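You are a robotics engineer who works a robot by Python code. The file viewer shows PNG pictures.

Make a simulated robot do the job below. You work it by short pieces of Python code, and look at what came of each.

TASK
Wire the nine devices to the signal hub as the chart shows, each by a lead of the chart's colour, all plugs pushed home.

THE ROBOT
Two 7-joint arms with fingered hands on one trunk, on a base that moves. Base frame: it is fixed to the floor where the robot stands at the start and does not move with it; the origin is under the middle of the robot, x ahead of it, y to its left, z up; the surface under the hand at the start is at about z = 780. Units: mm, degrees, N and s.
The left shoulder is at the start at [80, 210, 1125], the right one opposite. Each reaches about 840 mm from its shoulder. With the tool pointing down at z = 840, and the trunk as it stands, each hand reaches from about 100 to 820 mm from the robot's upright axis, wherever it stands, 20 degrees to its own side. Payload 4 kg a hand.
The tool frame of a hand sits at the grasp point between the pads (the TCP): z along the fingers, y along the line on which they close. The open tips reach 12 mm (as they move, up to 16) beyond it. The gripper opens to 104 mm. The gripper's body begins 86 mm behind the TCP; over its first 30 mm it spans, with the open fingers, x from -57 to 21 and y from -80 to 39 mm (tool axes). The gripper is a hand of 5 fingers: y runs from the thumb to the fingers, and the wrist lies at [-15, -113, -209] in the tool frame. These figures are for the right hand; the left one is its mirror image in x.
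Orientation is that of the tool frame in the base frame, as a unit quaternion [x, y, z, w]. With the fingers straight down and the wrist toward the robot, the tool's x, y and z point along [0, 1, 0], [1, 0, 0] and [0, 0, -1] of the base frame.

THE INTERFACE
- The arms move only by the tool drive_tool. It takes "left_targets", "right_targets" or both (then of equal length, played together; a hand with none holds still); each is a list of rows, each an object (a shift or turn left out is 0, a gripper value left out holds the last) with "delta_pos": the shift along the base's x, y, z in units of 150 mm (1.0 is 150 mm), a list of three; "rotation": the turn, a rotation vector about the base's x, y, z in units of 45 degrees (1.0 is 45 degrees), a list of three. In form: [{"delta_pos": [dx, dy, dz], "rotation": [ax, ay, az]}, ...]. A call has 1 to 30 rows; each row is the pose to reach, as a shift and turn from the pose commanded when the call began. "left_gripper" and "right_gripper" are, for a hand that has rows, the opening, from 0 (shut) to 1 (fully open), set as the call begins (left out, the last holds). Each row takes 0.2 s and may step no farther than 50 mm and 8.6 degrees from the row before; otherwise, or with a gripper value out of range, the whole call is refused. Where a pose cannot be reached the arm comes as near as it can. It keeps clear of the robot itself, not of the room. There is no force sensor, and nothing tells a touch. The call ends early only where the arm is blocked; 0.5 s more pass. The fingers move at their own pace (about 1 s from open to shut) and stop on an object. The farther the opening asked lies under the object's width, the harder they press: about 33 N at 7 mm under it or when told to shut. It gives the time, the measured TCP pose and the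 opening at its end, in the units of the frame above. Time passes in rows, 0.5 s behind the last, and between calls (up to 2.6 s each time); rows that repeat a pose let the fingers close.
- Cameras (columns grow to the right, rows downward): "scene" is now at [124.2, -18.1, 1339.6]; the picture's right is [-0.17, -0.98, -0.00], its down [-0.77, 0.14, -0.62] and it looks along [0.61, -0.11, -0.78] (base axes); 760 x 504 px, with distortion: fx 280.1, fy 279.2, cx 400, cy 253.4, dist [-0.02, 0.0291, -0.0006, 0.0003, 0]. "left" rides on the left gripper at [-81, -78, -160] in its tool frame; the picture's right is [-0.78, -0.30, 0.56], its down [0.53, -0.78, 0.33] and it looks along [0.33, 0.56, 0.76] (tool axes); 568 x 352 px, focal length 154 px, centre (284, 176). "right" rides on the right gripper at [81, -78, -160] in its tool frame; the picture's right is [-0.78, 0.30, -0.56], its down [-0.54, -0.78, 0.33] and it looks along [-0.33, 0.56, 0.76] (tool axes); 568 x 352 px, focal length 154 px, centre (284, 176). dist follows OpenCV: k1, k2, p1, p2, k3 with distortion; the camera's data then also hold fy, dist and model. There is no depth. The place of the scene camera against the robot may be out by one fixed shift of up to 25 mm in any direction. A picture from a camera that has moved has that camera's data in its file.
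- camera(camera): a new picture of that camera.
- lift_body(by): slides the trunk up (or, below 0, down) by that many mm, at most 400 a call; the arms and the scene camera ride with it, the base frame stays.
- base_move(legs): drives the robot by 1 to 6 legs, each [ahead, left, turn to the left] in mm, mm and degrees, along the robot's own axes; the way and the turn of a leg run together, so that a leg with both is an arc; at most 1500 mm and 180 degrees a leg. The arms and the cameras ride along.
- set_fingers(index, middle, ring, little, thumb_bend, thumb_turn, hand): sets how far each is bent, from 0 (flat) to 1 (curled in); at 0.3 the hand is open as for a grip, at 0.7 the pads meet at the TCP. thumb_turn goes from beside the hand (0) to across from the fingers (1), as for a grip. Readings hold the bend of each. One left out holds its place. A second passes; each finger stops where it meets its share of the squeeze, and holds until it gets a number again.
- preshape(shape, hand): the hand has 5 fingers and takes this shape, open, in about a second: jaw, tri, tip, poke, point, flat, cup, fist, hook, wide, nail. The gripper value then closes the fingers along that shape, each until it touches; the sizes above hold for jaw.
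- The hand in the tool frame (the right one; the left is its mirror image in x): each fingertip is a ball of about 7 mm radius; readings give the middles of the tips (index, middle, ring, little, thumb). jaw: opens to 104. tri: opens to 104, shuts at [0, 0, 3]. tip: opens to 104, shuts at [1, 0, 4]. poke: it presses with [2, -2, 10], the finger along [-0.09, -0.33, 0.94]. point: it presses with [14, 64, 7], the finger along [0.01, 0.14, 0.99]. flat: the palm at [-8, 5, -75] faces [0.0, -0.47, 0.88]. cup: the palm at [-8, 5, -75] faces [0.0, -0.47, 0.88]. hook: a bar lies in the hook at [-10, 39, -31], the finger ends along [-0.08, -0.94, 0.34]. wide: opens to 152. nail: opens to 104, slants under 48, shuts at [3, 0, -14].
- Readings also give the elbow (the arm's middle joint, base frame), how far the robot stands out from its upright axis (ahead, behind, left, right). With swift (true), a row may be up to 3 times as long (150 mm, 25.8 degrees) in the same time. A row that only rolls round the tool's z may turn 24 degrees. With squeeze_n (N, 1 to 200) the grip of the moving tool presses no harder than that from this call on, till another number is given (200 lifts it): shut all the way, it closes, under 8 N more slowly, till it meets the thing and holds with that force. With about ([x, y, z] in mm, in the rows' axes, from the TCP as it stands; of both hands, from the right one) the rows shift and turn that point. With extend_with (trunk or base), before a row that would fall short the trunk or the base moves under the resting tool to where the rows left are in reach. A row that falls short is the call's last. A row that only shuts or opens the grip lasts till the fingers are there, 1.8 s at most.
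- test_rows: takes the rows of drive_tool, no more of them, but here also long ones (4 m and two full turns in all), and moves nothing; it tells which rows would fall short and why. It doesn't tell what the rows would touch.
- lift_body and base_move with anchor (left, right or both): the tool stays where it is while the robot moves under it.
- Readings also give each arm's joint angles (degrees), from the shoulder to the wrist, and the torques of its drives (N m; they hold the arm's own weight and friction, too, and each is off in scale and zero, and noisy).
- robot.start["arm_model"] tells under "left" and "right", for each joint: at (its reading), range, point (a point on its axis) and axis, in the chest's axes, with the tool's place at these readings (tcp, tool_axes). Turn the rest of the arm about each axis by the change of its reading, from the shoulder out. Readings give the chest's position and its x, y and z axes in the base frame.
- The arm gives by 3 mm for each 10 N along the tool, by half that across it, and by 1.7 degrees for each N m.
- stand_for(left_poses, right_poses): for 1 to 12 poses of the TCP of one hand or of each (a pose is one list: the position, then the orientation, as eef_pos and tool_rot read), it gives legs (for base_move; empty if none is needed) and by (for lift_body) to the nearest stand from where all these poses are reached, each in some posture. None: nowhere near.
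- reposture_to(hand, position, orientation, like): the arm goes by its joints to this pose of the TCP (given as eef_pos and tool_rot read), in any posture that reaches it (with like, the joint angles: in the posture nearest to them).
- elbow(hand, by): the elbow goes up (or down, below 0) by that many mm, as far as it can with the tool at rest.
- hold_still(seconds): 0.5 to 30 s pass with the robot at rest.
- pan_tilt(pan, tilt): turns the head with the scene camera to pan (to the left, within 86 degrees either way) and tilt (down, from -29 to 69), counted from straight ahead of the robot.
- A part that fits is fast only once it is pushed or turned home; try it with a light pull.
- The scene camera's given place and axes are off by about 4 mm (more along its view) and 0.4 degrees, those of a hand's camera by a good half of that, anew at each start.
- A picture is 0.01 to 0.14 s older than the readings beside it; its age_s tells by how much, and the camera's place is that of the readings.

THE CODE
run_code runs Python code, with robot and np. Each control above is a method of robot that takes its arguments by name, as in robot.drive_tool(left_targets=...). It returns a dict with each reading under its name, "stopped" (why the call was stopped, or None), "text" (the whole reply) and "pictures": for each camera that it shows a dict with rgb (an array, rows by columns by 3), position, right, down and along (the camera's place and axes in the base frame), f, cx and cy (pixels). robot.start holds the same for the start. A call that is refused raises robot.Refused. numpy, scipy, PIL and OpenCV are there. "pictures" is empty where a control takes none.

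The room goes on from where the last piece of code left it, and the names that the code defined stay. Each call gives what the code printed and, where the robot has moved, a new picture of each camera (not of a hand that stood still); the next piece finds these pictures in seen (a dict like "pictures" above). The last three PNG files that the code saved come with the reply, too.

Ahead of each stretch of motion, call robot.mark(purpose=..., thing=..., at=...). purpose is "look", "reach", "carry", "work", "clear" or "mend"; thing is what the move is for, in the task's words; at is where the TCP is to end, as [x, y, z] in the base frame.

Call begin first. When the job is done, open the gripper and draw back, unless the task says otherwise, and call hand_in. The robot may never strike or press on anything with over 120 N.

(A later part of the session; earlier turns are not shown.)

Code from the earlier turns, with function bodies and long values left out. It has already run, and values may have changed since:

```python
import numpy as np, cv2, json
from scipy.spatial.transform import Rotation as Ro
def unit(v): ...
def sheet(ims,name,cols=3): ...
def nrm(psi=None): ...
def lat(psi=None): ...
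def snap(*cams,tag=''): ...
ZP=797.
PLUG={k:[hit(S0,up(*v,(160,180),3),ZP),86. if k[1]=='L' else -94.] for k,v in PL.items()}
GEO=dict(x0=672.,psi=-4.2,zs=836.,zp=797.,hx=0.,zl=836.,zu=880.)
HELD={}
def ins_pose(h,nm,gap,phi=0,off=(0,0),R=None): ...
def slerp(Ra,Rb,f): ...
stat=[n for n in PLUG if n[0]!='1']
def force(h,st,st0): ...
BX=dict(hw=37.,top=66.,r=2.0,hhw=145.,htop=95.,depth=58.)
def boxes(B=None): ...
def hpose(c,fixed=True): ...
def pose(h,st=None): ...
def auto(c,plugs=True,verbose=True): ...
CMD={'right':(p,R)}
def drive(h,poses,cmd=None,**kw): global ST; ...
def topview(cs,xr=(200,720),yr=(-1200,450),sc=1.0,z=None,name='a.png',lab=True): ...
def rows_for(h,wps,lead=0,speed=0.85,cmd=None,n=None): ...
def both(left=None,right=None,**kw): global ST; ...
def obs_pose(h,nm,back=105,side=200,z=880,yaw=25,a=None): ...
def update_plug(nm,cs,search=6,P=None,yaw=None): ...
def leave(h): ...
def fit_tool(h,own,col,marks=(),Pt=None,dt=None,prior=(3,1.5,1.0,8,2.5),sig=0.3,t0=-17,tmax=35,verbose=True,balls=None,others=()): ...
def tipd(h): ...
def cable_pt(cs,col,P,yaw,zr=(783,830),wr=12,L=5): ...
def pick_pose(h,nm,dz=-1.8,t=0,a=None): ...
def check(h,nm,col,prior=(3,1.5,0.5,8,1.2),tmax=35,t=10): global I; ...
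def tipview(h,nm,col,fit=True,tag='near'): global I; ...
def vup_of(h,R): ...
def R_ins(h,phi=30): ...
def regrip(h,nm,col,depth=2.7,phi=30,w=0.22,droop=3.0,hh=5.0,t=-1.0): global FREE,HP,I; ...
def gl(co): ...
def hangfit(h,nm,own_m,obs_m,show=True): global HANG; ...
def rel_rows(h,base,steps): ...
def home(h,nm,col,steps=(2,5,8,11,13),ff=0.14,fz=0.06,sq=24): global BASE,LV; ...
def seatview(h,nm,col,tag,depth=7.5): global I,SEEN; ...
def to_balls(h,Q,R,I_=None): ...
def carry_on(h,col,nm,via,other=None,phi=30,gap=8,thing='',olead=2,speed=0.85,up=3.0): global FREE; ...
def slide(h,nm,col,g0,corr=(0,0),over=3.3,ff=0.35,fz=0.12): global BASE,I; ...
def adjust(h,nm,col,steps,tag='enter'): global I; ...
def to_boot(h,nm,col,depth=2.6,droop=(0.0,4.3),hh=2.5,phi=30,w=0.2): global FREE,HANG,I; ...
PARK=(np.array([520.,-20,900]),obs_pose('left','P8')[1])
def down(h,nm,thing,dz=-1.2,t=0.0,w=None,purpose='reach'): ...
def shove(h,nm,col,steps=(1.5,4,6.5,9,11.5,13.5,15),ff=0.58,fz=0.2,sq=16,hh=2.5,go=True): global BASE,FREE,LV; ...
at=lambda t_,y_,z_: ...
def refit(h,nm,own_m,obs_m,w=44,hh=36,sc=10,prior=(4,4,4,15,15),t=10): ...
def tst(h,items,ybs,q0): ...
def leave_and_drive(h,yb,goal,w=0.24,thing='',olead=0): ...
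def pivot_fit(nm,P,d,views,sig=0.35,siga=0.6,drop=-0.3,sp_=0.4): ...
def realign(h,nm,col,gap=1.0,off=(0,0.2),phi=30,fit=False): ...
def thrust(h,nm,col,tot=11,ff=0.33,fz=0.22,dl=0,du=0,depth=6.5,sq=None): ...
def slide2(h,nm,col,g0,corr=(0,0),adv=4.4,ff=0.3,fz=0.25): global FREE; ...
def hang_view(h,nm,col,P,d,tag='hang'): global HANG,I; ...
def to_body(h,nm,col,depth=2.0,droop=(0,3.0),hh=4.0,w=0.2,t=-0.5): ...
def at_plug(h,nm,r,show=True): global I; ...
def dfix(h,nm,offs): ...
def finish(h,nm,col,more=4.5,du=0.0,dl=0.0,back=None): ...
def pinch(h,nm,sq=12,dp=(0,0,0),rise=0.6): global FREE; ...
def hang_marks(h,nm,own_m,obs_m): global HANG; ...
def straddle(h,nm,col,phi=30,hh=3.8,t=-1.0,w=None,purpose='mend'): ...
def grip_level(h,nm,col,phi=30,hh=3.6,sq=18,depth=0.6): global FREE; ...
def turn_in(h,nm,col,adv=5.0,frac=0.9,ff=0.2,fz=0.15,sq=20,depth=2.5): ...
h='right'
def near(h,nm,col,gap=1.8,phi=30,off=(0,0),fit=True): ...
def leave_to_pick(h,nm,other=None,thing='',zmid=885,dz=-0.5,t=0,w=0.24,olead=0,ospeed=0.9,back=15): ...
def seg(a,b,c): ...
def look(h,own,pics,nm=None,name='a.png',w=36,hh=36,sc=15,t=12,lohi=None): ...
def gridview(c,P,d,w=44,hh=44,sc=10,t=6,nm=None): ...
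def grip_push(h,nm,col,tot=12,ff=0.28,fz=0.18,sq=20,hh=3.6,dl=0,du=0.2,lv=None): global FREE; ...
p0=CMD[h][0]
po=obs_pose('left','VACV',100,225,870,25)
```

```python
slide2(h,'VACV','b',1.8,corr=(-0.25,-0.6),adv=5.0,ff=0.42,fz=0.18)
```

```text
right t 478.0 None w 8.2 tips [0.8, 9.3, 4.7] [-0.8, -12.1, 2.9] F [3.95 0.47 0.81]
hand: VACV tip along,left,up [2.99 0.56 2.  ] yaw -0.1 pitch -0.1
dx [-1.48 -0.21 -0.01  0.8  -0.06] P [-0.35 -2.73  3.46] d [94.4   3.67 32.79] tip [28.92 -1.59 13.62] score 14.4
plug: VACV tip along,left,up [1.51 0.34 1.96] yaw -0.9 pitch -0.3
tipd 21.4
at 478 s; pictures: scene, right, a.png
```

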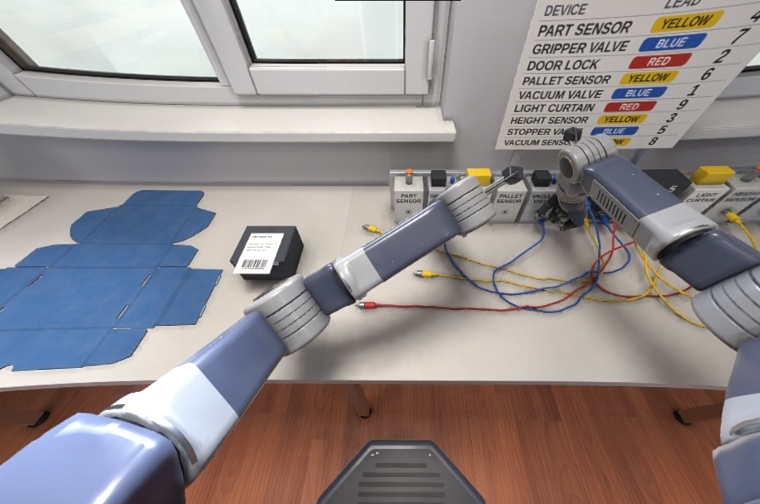

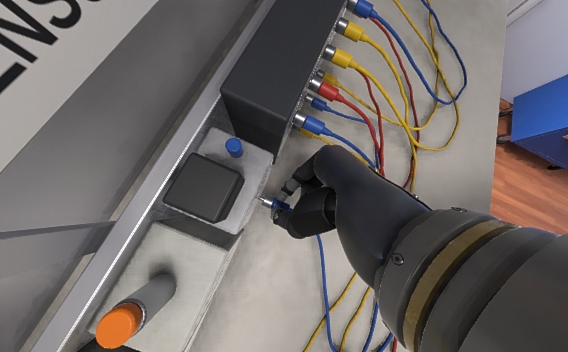

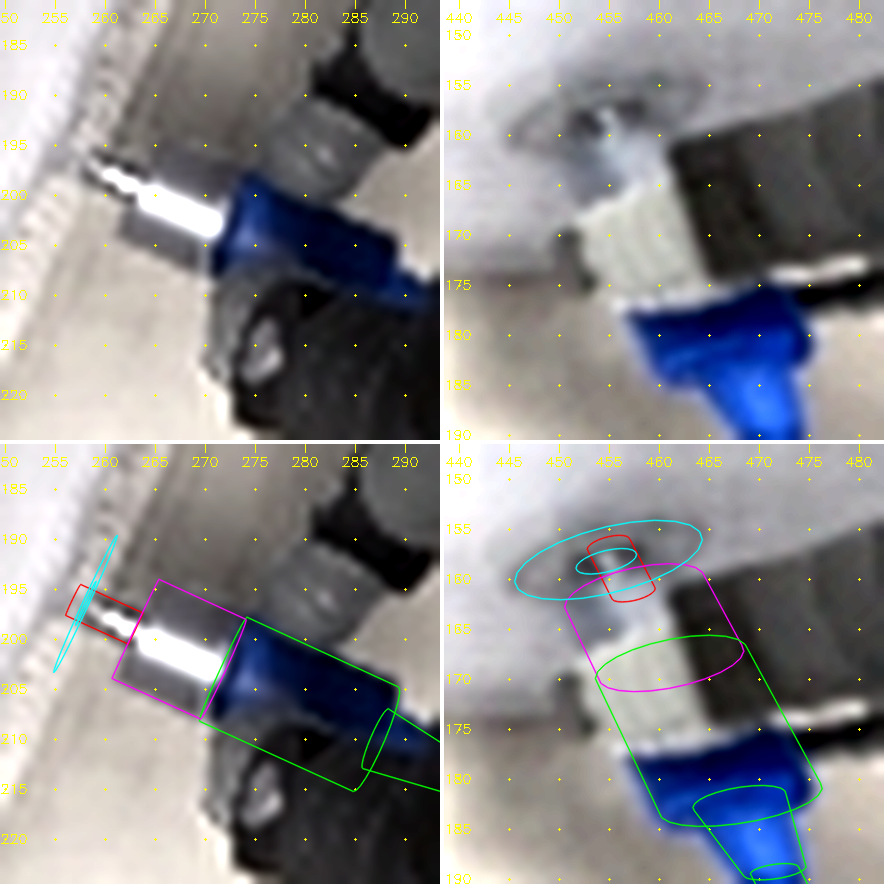

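```python
adjust(h,'VACV','b',[(0.7,0.1,-0.5),(1.5,0.3,-0.8)]); print(tipd(h))
```

```text
right t 478.6 None w 9.3 tips [0.8, 9.3, 4.7] [-1.0, -12.2, 1.7] F [ 6.31  1.12 -0.73]
hand: VACV tip along,left,up [3.6  0.41 0.53] yaw -0.2 pitch -0.2
dx [-1.96  0.54 -0.03 -0.32  0.  ] P [-0.8  -1.99  3.28] d [94.41  1.7  32.91] tip [28.47 -1.46 13.48] score 13.2
plug: VACV tip along,left,up [1.64 0.07 0.43] yaw 0.1 pitch -0.1
21.5
at 479 s; pictures: scene, a.png
```

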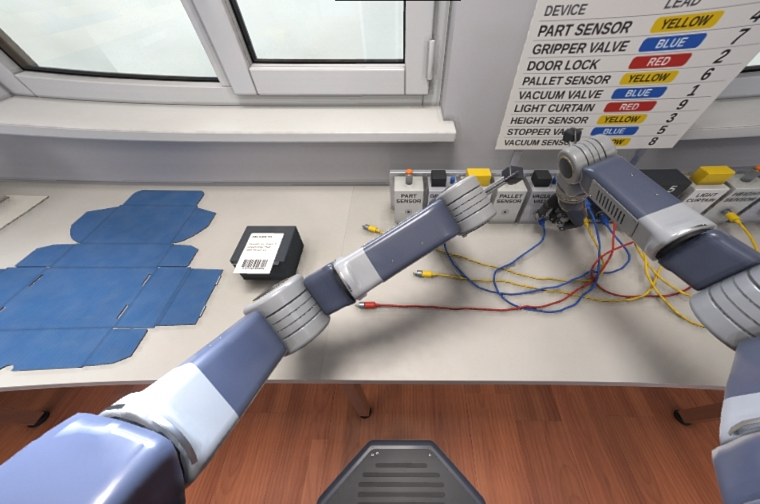

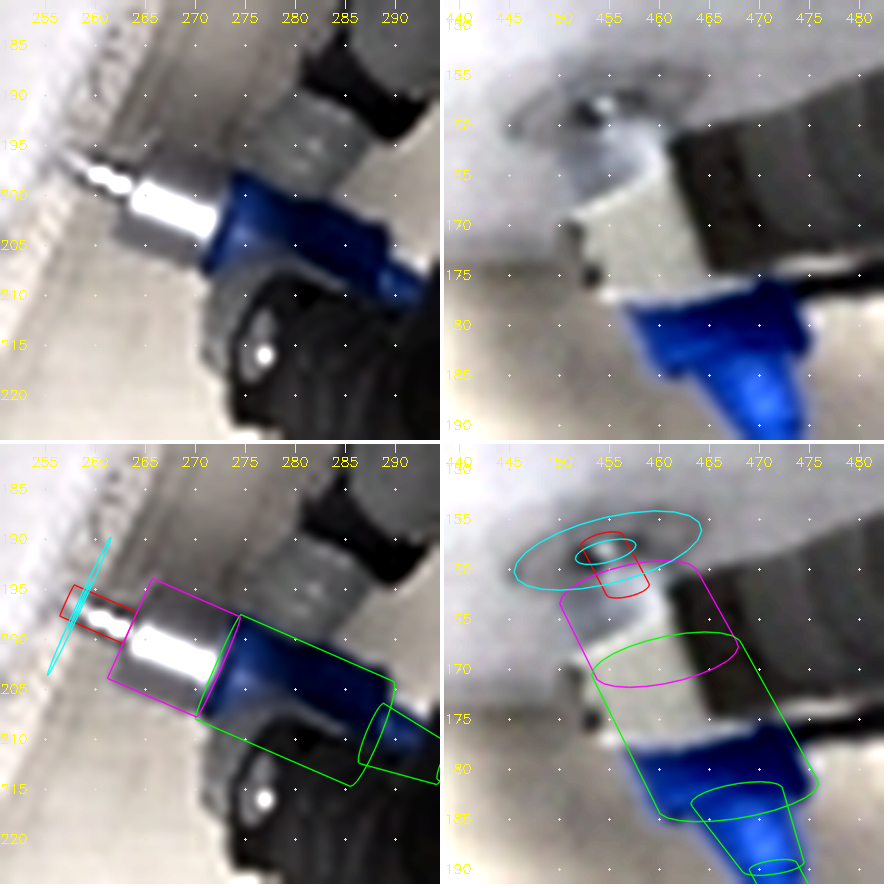

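```python
to_body(h,'VACV','b',depth=1.8,droop=(0.8,4.0),w=0.25)
```

```text
right t 480.4 None w 24.2 tips [0.1, 21.4, 4.5] [0.5, -21.0, 3.2] F [ 0.26 -0.67 -0.46]
VACV tip along,left,up [2.16 0.75 0.83] body [-28.53   1.54  -3.51] yaw -1.5 pitch 8.1
plug centre from the balls: along 2.5, pinch axis 0.7, depth h 3.4
at 480 s; pictures: scene, right, a.png
```

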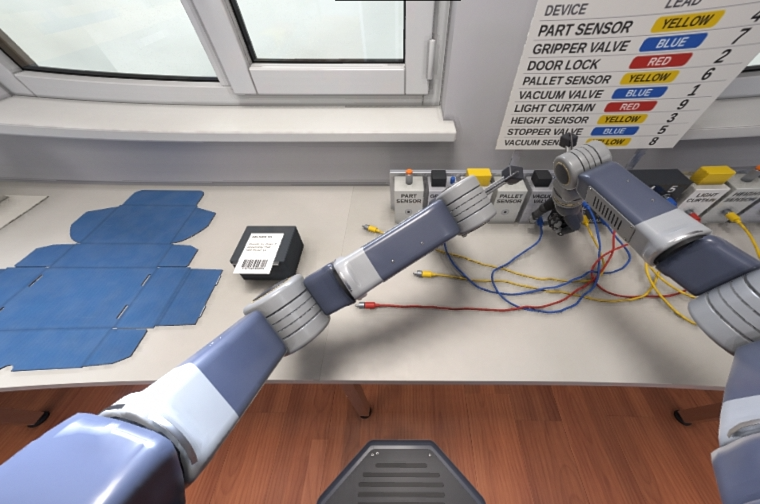

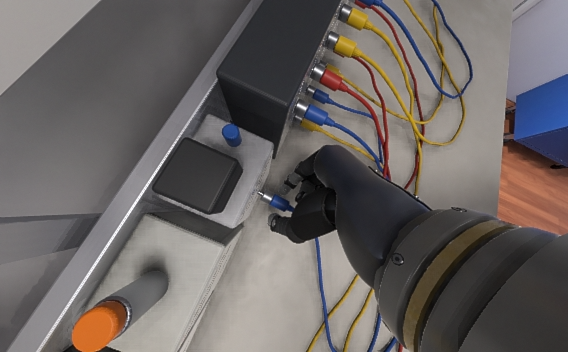

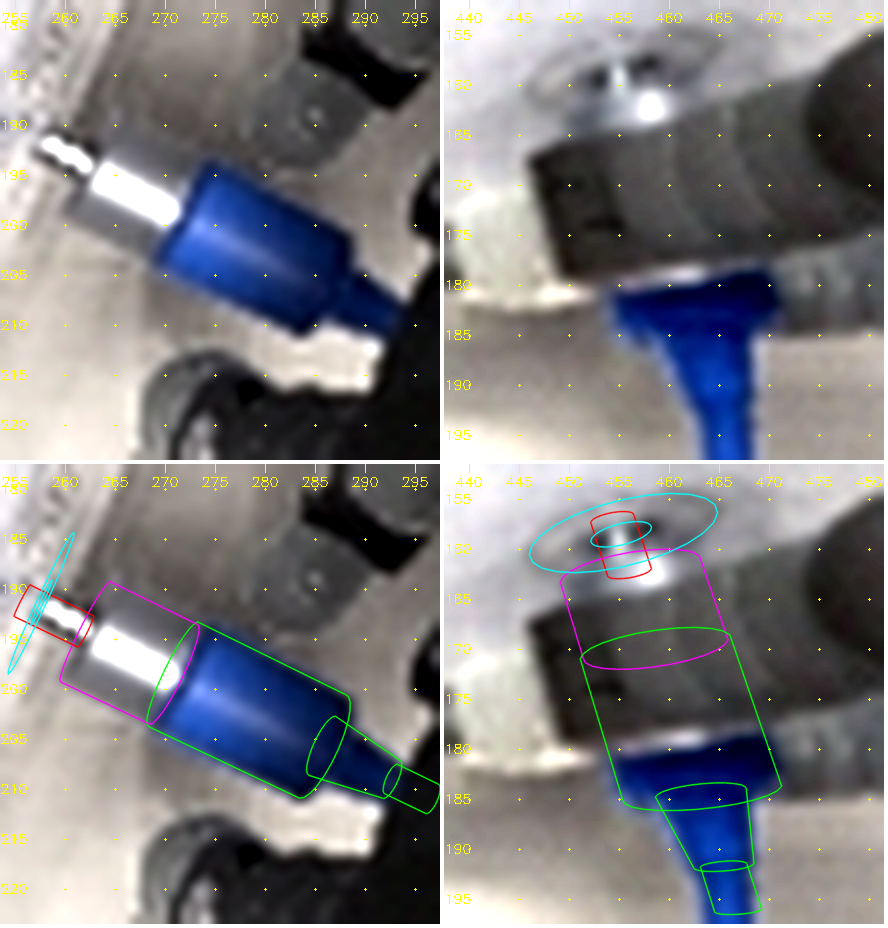

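```python
grip_push(h,'VACV','b',ff=0.34,fz=0.12,du=0.0,lv=(-1.0,3.9),tot=12.5)
```

```text
level by [-1.48  3.73]
right t 482.7 None w 6.9 tips [0.9, 9.1, 3.6] [-1.2, -9.3, 2.5] F [10.62  2.88  6.48]
tipd 18.4
VACV tip along,left,up [8.33 0.55 0.2 ] body [-22.67   0.72   0.23] yaw -0.3 pitch -0.0
balls mid [-24.7   3.5  -6.8]
at 483 s; pictures: scene, right, a.png
```

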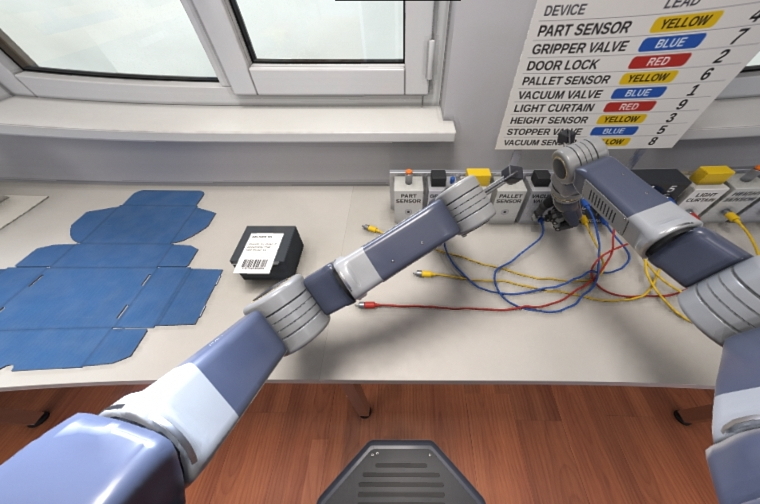

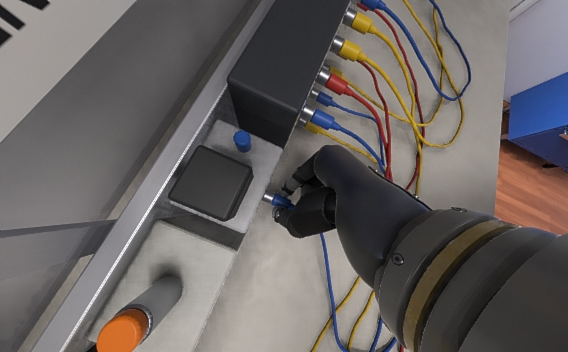

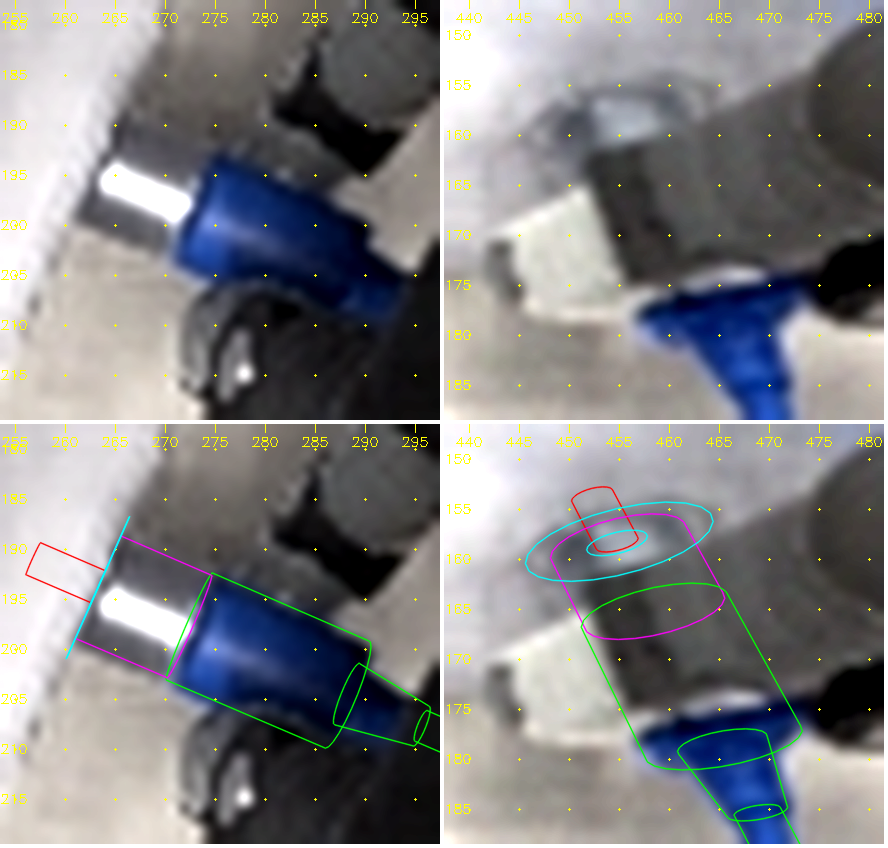

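```python
finish(h,'VACV','b',more=3.5,dl=-0.8,du=-0.8); print(tipd(h))
S=snap('scene','left',tag='plan 3L')
for c in S.values(): auto(c,verbose=False)
update_plug('3L',[S['scene']],search=6); update_plug('4L',[S['left'],S['scene']],search=8); update_plug('6L',[S['scene']],search=6)
topview([S['scene'],S['left']],xr=(330,760),yr=(-700,100),sc=1.5,name='b.png'); print(BX,GEO)
```

```text
right t 484.0 None w 7.6 tips [0.9, 9.1, 3.6] [0.6, -11.0, 2.5] F [-2.22  0.01  1.9 ]
VACV tip along,left,up [9.   0.51 0.23] body [-22.     0.54   0.18] yaw -0.1 pitch 0.1
balls mid [-24.7   3.9  -7.2]
20.1
3L [670.64 -13.78 789.29] 61.1 q 0.041 moved [0.62 0.36]
4L [ 514.36 -139.58  789.29] 82.5 q 0.078 moved [ 0.9  -1.28]
6L [440.26  -7.36 789.29] 85.5 q 0.063 moved [-0.24 -5.53]
{'hw': np.float64(37.0014630705166), 'top': np.float64(68.41461652916067), 'r': np.float64(2.067438126325484), 'hhw': np.float64(134.40152226372757), 'htop': np.float64(87.3475272642529), 'depth': 58.0} {'x0': np.float64(679.1633323631379), 'psi': np.float64(-3.8964045437497252), 'zs': np.float64(826.3129391610007), 'zp': np.float64(789.2942631853052), 'hx': np.float64(-0.16048226710017116), 'zl': np.float64(821.2917588648703), 'zu': np.float64(876.2472294476975), 'sc': np.float64(-363.00975018009837), 'gap': np.float64(192.16803566530783), 'dp': np.float64(84.87104225181494), 'hp': np.float64(49.93347025192088)}
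at 484 s; pictures: scene, a.png, b.png
```

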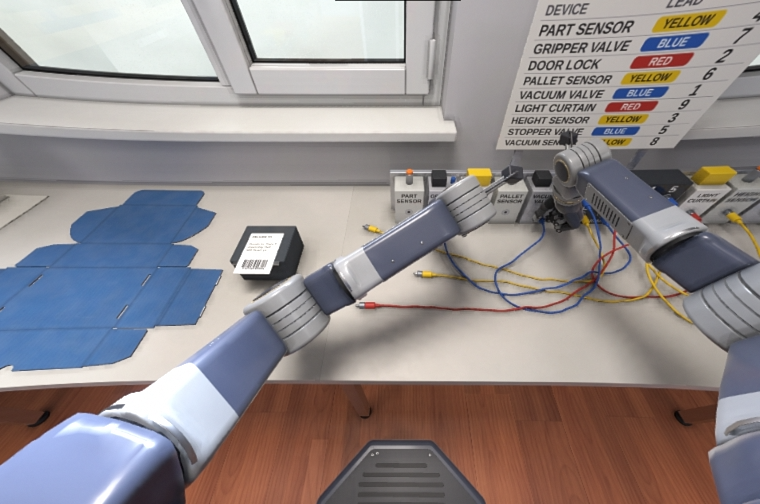

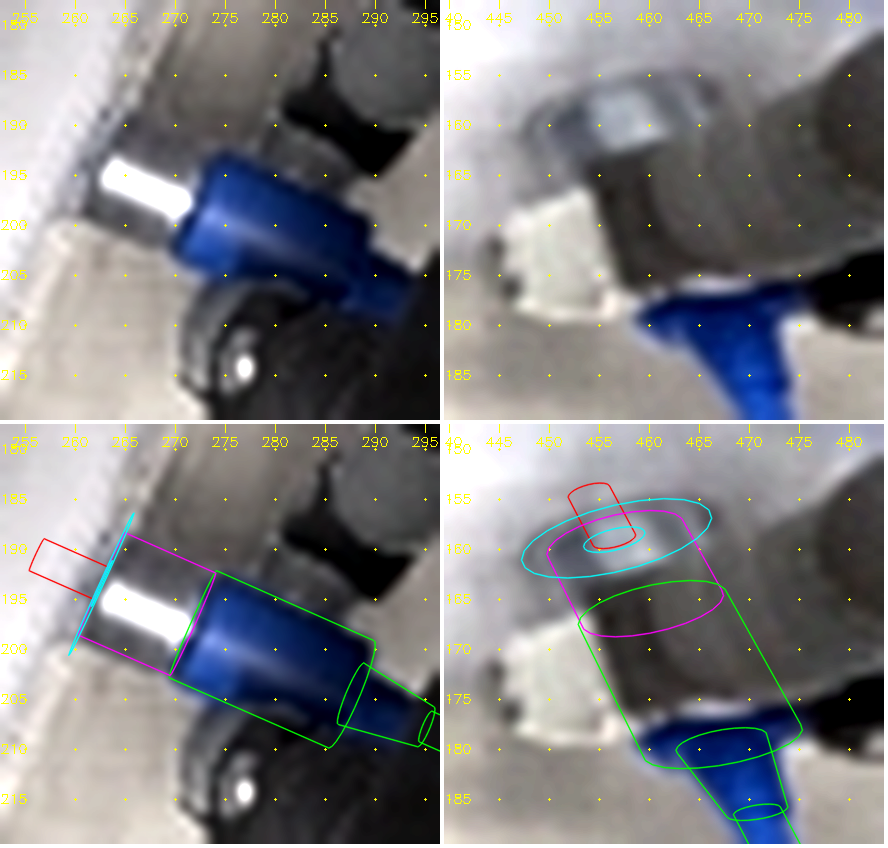

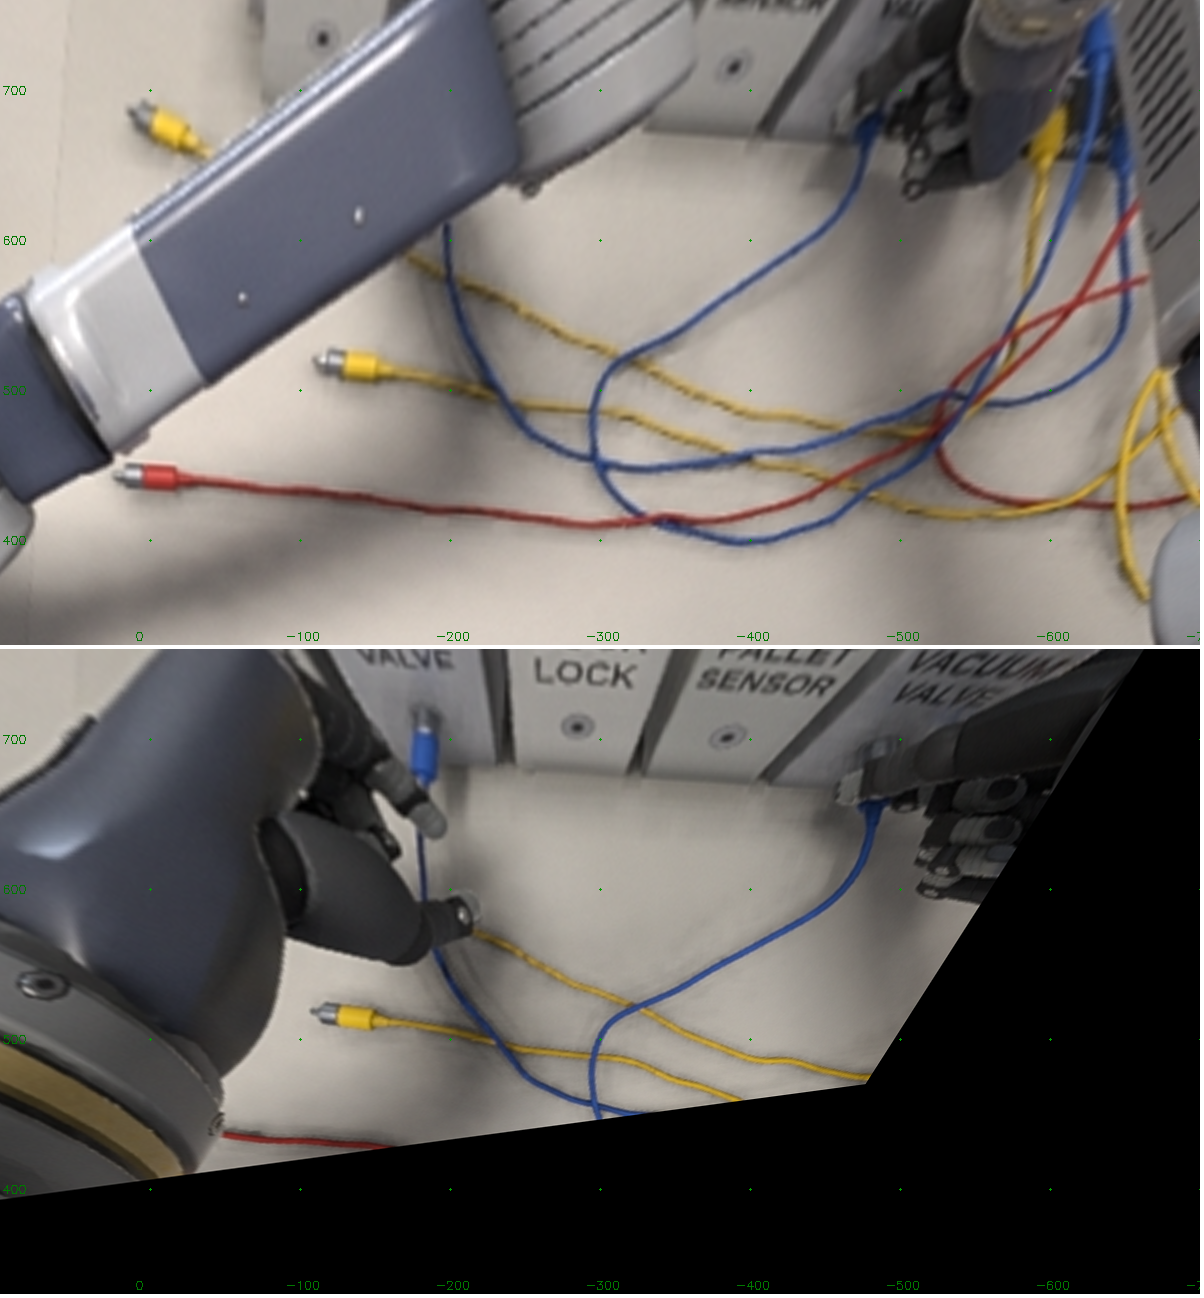

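```python
HULL=np.array([[x,y,z] for x in(22,5,-12,-30) for y,z in((47,-30),(50,-50),(42,-75),(39,-110))]+[[x,y,z] for x in(-45,-57) for y,z in((38,-30),(41,-55),(39,-85),(39,-115))]+[[8,28,8],[-8,28,8],[8,38,-12],[8,-28,8],[20,-45,-50],[21,-80,-100],[-57,-80,-100],[100,-78,-160],[81,-78,-135]],float)
def clearance(h,poses):
    H=HULL*[1 if h=='right' else -1,1,1]; out=[]
    for p,R in poses:
        X=p+H@R.T; m=1e9
        for c,hw,z0,z1 in boxes():
            a=(X-c)@nrm(); b=(X-c)@lat(); dz=X[:,2]-z1
            dd=np.sqrt(np.maximum(np.maximum(-a,a-58),0)**2+np.maximum(abs(b)-hw,0)**2+np.maximum(dz-np.where(a>8,40,0),0)**2); m=min(m,dd.min())
        out.append(round(float(m)))
    return out
def rows2poses(base,rows): return [(base[0]+np.array(r['delta_pos'])*150,Ro.from_rotvec(np.radians(np.array(r['rotation'])*45)).as_matrix()@base[1]) for r in rows]
PLUG['3L'][0]=np.array([670.3,-13.9,ZP]); Y3=61.0
for yw in(61,56,52,48): PLUG['3L'][1]=yw; print(yw,clearance(h,[pick_pose(h,'3L',-0.3,0.5)]))
PLUG['3L'][1]=53.0; pg,Rg=pick_pose(h,'3L',-0.3,0.5)
pc,Rc,upv=leave(h); p2=pc+upv*48-nrm()*22
wps=[(pc+upv*25-nrm()*3,Rc),(p2,slerp(Rc,Rg,.08)),(np.array([590,-250,905.]),slerp(Rc,Rg,.5)),(np.array([622,-50,880.]),slerp(Rc,Rg,.92)),(pg+[-8,4,48],Rg),(pg+[0,0,22],Rg),(pg,Rg)]
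rows=rows_for(h,wps,lead=1,cmd=CMD[h],speed=0.95); print(len(rows),clearance(h,rows2poses(CMD[h],rows)))
lrows=rows_for('left',[(np.array([520,-40,920.]),pose('left')[1]),(np.array([480,260,930.]),PARK[1])],speed=0.95); print(len(lrows),CMD[h][0]-pose(h)[0])
n=max(len(rows),len(lrows)); print(robot.test_rows(right_targets=rows+[rows[-1]]*(n-len(rows)),left_targets=lrows+[lrows[-1]]*(n-len(lrows)))['text'])
print([round(float(np.linalg.norm(a[0]-b[0]))) for a,b in zip(rows2poses(CMD[h],rows),rows2poses(pose('left'),lrows+[lrows[-1]]*(n-len(lrows))))])
```

```text
61 [1]
56 [5]
52 [4]
48 [7]
20 [16, 16, 16, 26, 38, 49, 57, 63, 67, 69, 67, 62, 55, 45, 28, 18, 5, 4, 4, 4]
17 [-1.73 -2.07  1.89]
every row is in reach
left fingertips at the last pose, as now bent (base frame): [[498.0, 265.0, 928.0], [467.0, 282.0, 971.0], [456.0, 299.0, 973.0], [450.0, 310.0, 974.0], [459.0, 252.0, 928.0]]
right fingertips at the last pose, as now bent (base frame): [[681.0, -21.0, 789.0], [652.0, -40.0, 844.0], [638.0, -54.0, 843.0], [631.0, -64.0, 843.0], [663.0, -9.0, 791.0]]
[245, 255, 283, 323, 345, 343, 341, 340, 339, 338, 338, 339, 342, 337, 328, 332, 350, 358, 361, 362]
at 484 s; pictures: scene
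```

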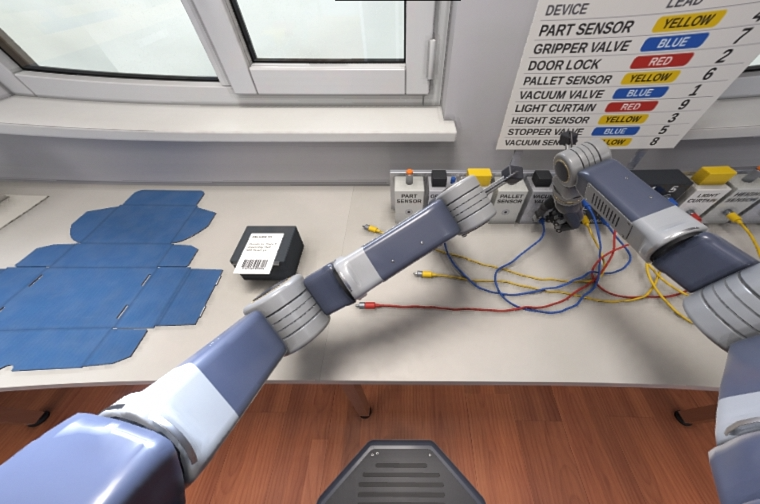

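```python
CMD[h]=(pose(h)[0]+[-1.5,0,1.2],CMD[h][1]); pc,Rc,upv=leave(h); p2=pc+upv*48-nrm()*22; pg2=pg-Rg[:,1]*1.5
wps=[(pc+upv*25-nrm()*3,Rc),(p2,slerp(Rc,Rg,.08)),(np.array([590,-250,905.]),slerp(Rc,Rg,.5)),(np.array([620,-50,880.]),slerp(Rc,Rg,.92)),(pg2+[-9,5,48],Rg),(pg2+[-1,1,22],Rg),(pg2,Rg)]
rows=rows_for(h,wps,lead=1,cmd=CMD[h],speed=0.9)
robot.mark(purpose='reach',thing='yellow lead for the PALLET SENSOR',at=pg.round(1).tolist())
r=both(right=rows,left=lrows,right_gripper=0.24); CMD[h]=pose(h); PLUG['3L'][1]=Y3; stat[:]=['6L']; at_plug(h,'3L',r); print(force(h,r,r)[0], r['right_joint torques'])
```

```text
rows 21 t 489.3 None left [478.6, 261.1, 928.4] w 25.9 q [ 65.  36. -36. 115.  40. -98.  29.] el [159. 308. 871.] right [669.8, -18.0, 790.9] w 27.2 q [ -6.  72. -89.  47.  35. -62. 110.] el [ 350. -270. 1033.]
pinch-plug along,side,up [-1.92 -0.61  0.6 ] tips [0.0, 19.8, 3.0] [-0.1, -21.2, 2.6]
seen: [-2.92 -1.03  0.49] yaw 3.2 fix [ 0.57 -0.28 -1.17]
[0. 0. 0.] [-0.21, 14.81, 3.54, 0.64, -0.58, 0.1, -0.07]
at 489 s; pictures: scene, right, left, a.png
```

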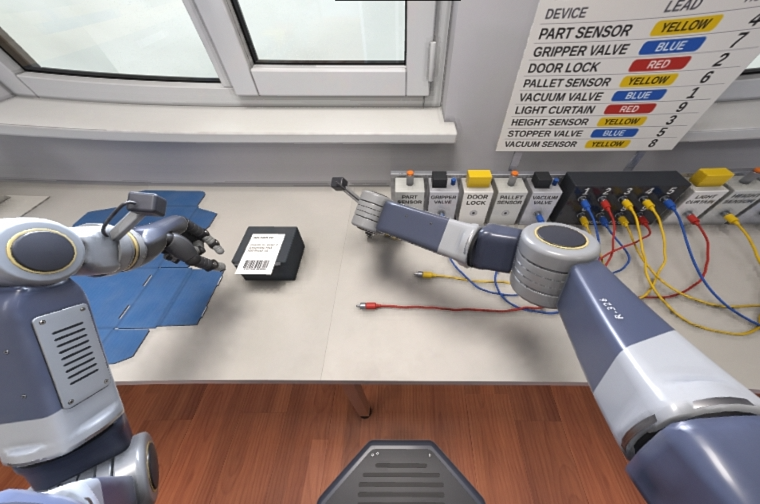

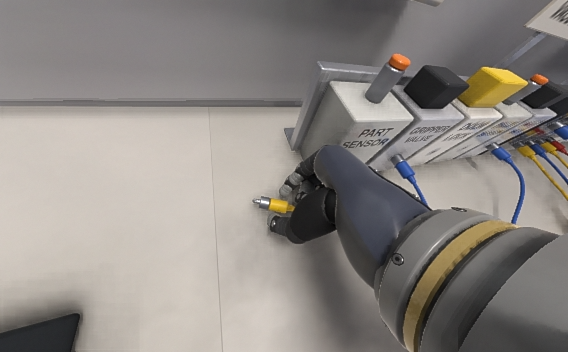

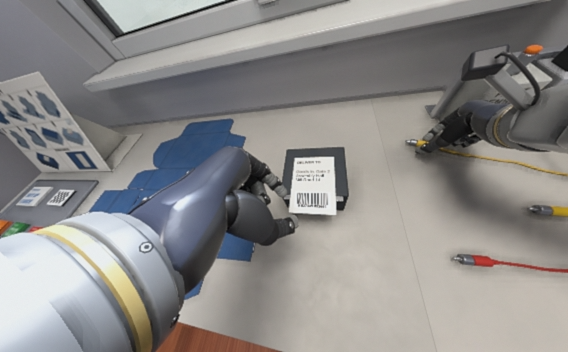

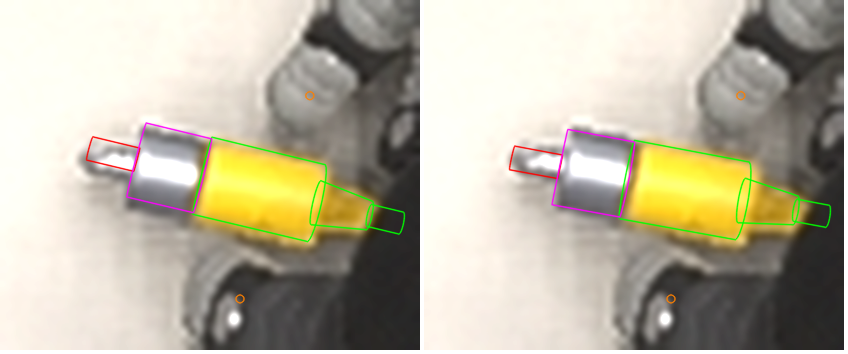

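```python
pinch(h,'3L',dp=(2.2,0.8,-0.4),rise=0.5)
I=snap(h,tag='grip 3L'); auto(I[h],verbose=False)
HELD[h]=fit_tool(h,I[h],'y',prior=(3,1.5,0.4,8,0.8)); p,R=hpose(I[h])
sheet(list(gridview(I[h],p+R@HELD[h][0],R@HELD[h][1],sc=10,hh=46,w=56,t=3)),'a.png',2)
```

```text
right t 490.5 None w 16.1 tips [0.7, 12.1, 2.7] [0.1, -12.2, 3.2] F [-0.91  0.17  2.59]
tip distance 24.3 ball heights [1.7, 1.4]
HELD [ 0.04 -0.05  4.49]
dx [ 2.22  0.15 -0.22 -9.04 -0.3 ] P [2.17 0.1  5.17] d [ 90.92 -15.72  38.55] tip [30.35 -4.77 17.12] score 17.0
at 490 s; pictures: scene, right, a.png
```

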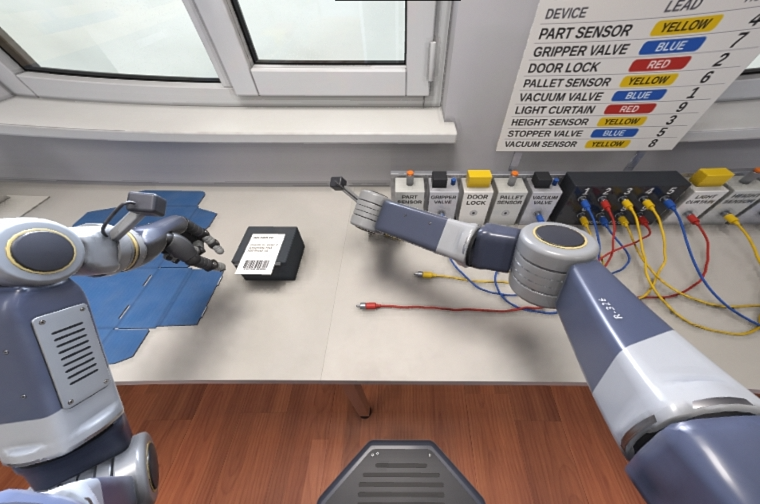

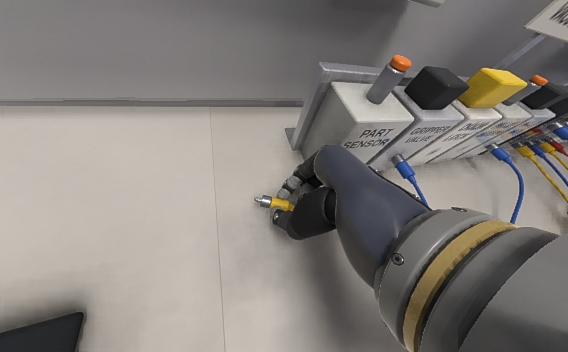

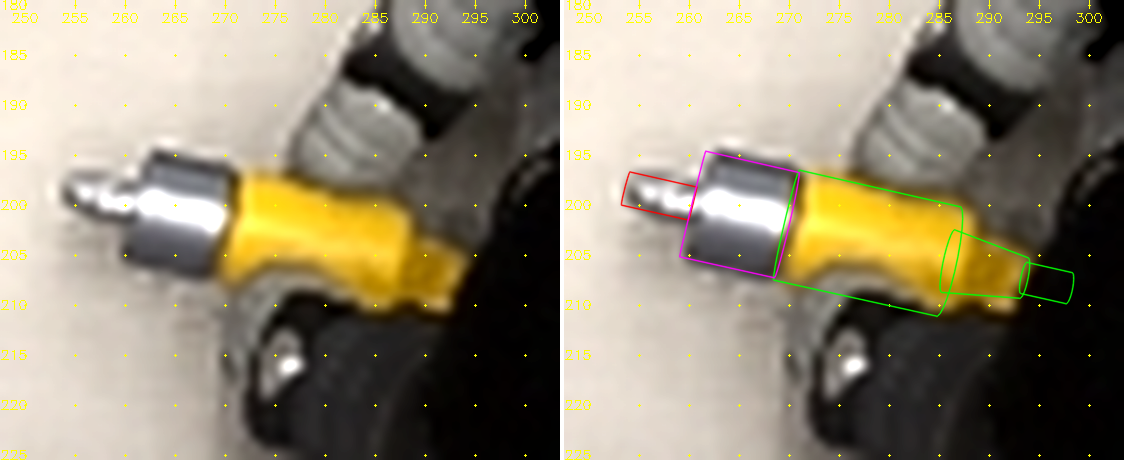

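```python
pc,Rc=CMD[h]; drive(h,[(pc+[0,0,0.45],Rc)],cmd=CMD[h],right_gripper=0.0,squeeze_n=12); print(tipd(h))
I=snap(h,tag='grip 3L'); auto(I[h],verbose=False)
HELD[h]=fit_tool(h,I[h],'y',prior=(3,1.5,0.4,8,0.8)); p,R=hpose(I[h])
sheet(list(gridview(I[h],p+R@HELD[h][0],R@HELD[h][1],sc=10,hh=46,w=56,t=3)),'a.png',2)
```

```text
right t 491.2 None w 14.8 tips [0.7, 12.1, 2.7] [-0.3, -10.4, 2.3] F [-0.74  0.14  1.38]
22.5
dx [-0.25  0.25 -0.18 -1.16 -0.25] P [2.05 0.39 4.92] d [ 90.78 -17.71  38.02] tip [30.19 -5.1  16.71] score 19.8
at 491 s; pictures: scene, a.png
```

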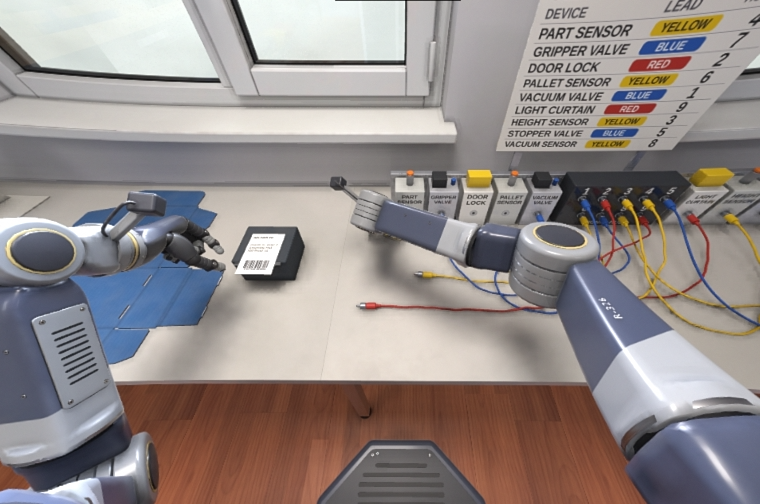

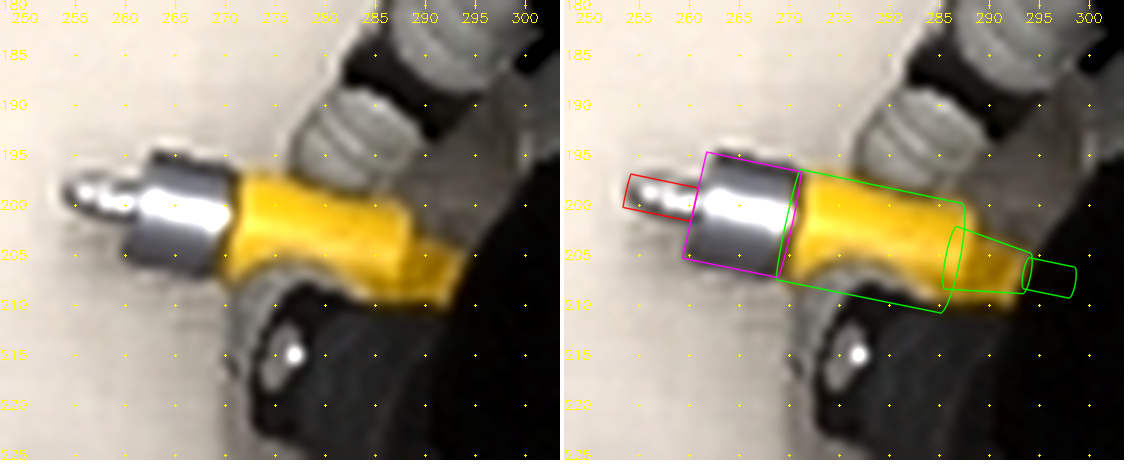

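```python
p0=CMD[h][0]; po=obs_pose('left','PALLET',100,225,870,25); HELD[h]=(np.array([1.6,-0.3,4.6]),unit(np.array([0.915,-0.12,0.385])))
via=[(p0+[-2,2,14],0.0),((638,-6,848),0.1),((585,-90,886),0.45),((560,-230,892),0.8),((570,-400,868),1.0),((596,-388,843),1.0)]
Rb=ins_pose(h,'PALLET',9,18)[1]; print(clearance(h,rows2poses(CMD[h],rows_for(h,[(np.array(v,float),slerp(CMD[h][1],Rb,f)) for v,f in via],cmd=CMD[h]))))
carry_on(h,'y','PALLET',via,other=[((520,40,915),slerp(pose('left')[1],po[1],.7)),po],olead=8,gap=9,up=0.7,phi=18,thing='yellow plug to the PALLET SENSOR',speed=0.75)
```

```text
[4, 5, 15, 36, 43, 57, 72, 84, 95, 103, 109, 109, 107, 103, 98, 91, 78, 68, 63, 62]
rows 24 t 497.2 None left [588.8, -136.1, 873.6] w 25.9 q [ -0.  53. -51.  80.   9. -85.  84.] el [321. 156. 932.] right [632.8, -362.8, 831.6] w 10.5 q [ 30.  73. -78.  61.  43. -91. 135.] el [ 286. -441. 1033.]
fix [ 0.82  1.26 -0.61] [ 0.62 -1.39 -1.43] tips [2.3, 11.1, 4.4] [1.8, -11.1, 2.5] w 10.5
dx [ 1.32  0.21 -0.12  3.97 -0.3 ] P [ 2.87 -0.24  5.01] d [92.26 -5.09 38.25] tip [31.47 -1.82 16.87] score 17.7
PALLET tip along,left,up [-8.41 -0.67  2.04] yaw -4.0 pitch -0.9
at 497 s; pictures: scene, right, left, a.png
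```

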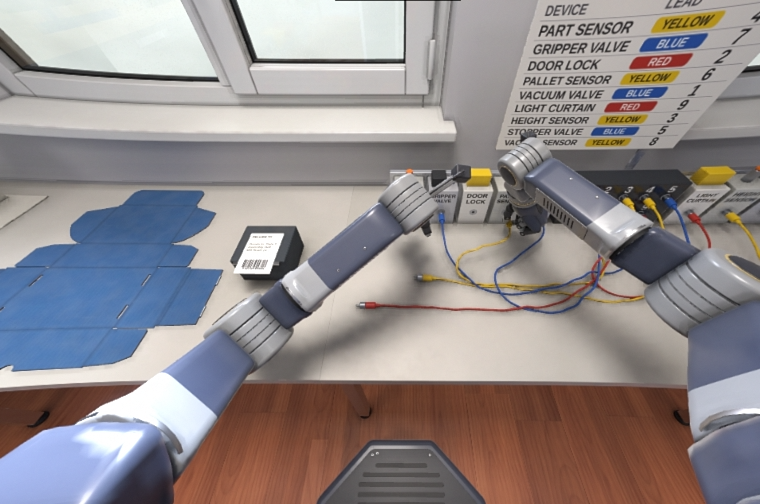

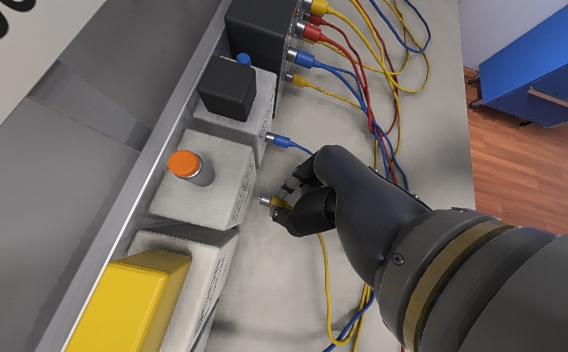

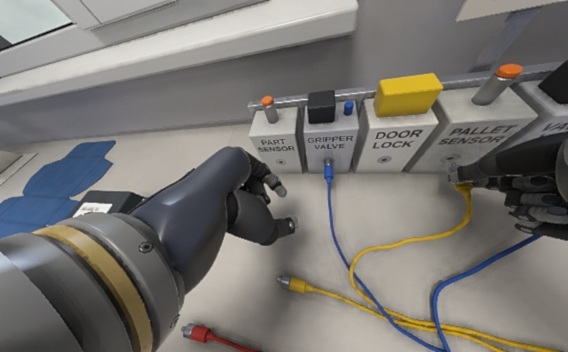

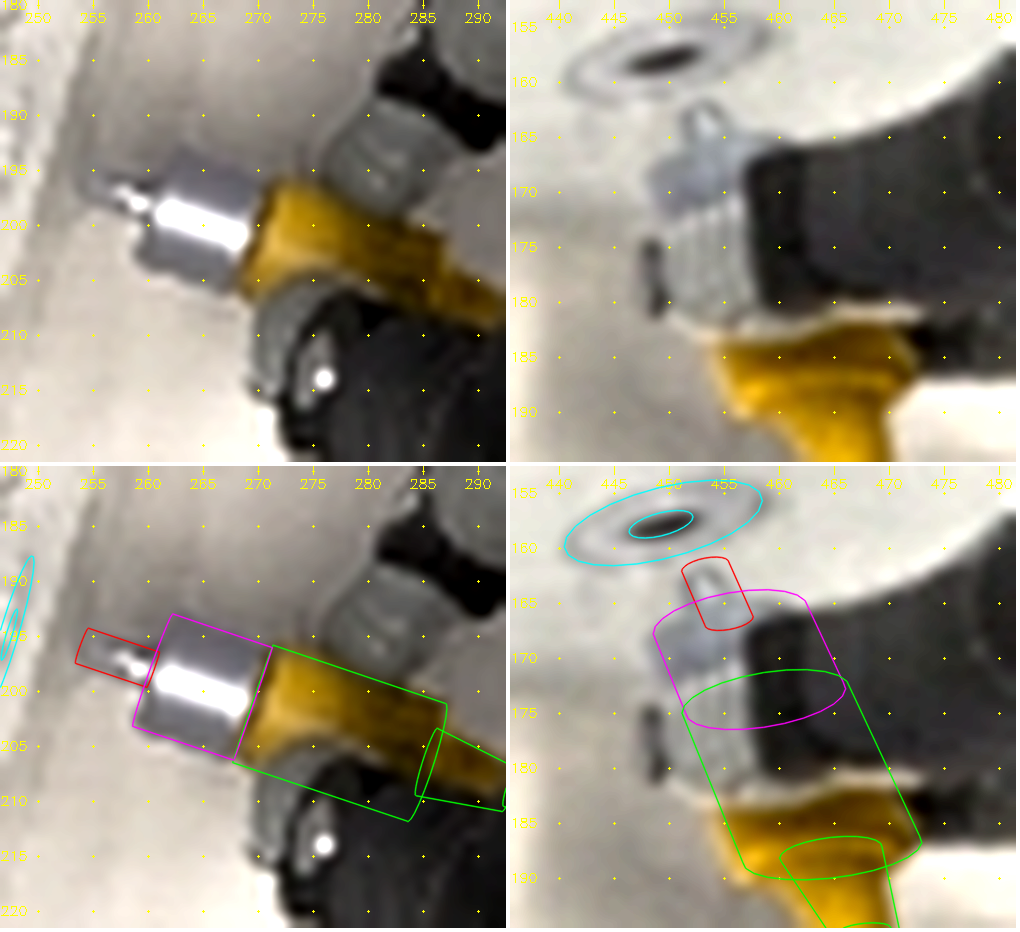

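```python
dfix(h,'PALLET',[(29,-0.9),(17,-1.1),(-9,-1.3)]); CMD[h]=pose(h)
near(h,'PALLET','y',gap=1.8,phi=18,off=(0,0.3),fit=False)
```

```text
depth [ 2.01 -0.58] res [ 0.05 -0.06 -0.03] P [2.09 0.54 6.68] d [92.59 -5.48 37.38]
PALLET tip along,left,up [-8.58 -0.8   0.36] yaw -4.0 pitch -0.3
PALLET tip along,left,up [-8.58 -0.8   0.36] yaw -4.0 pitch -0.3
right t 498.2 None w 10.5 tips [2.3, 11.1, 4.4] [1.8, -11.1, 2.5] F [-0.49  0.11  2.17]
hand: PALLET tip along,left,up [-1.94  1.78 -0.49] yaw 0.2 pitch -0.1
at 498 s; pictures: scene, right, a.png
```

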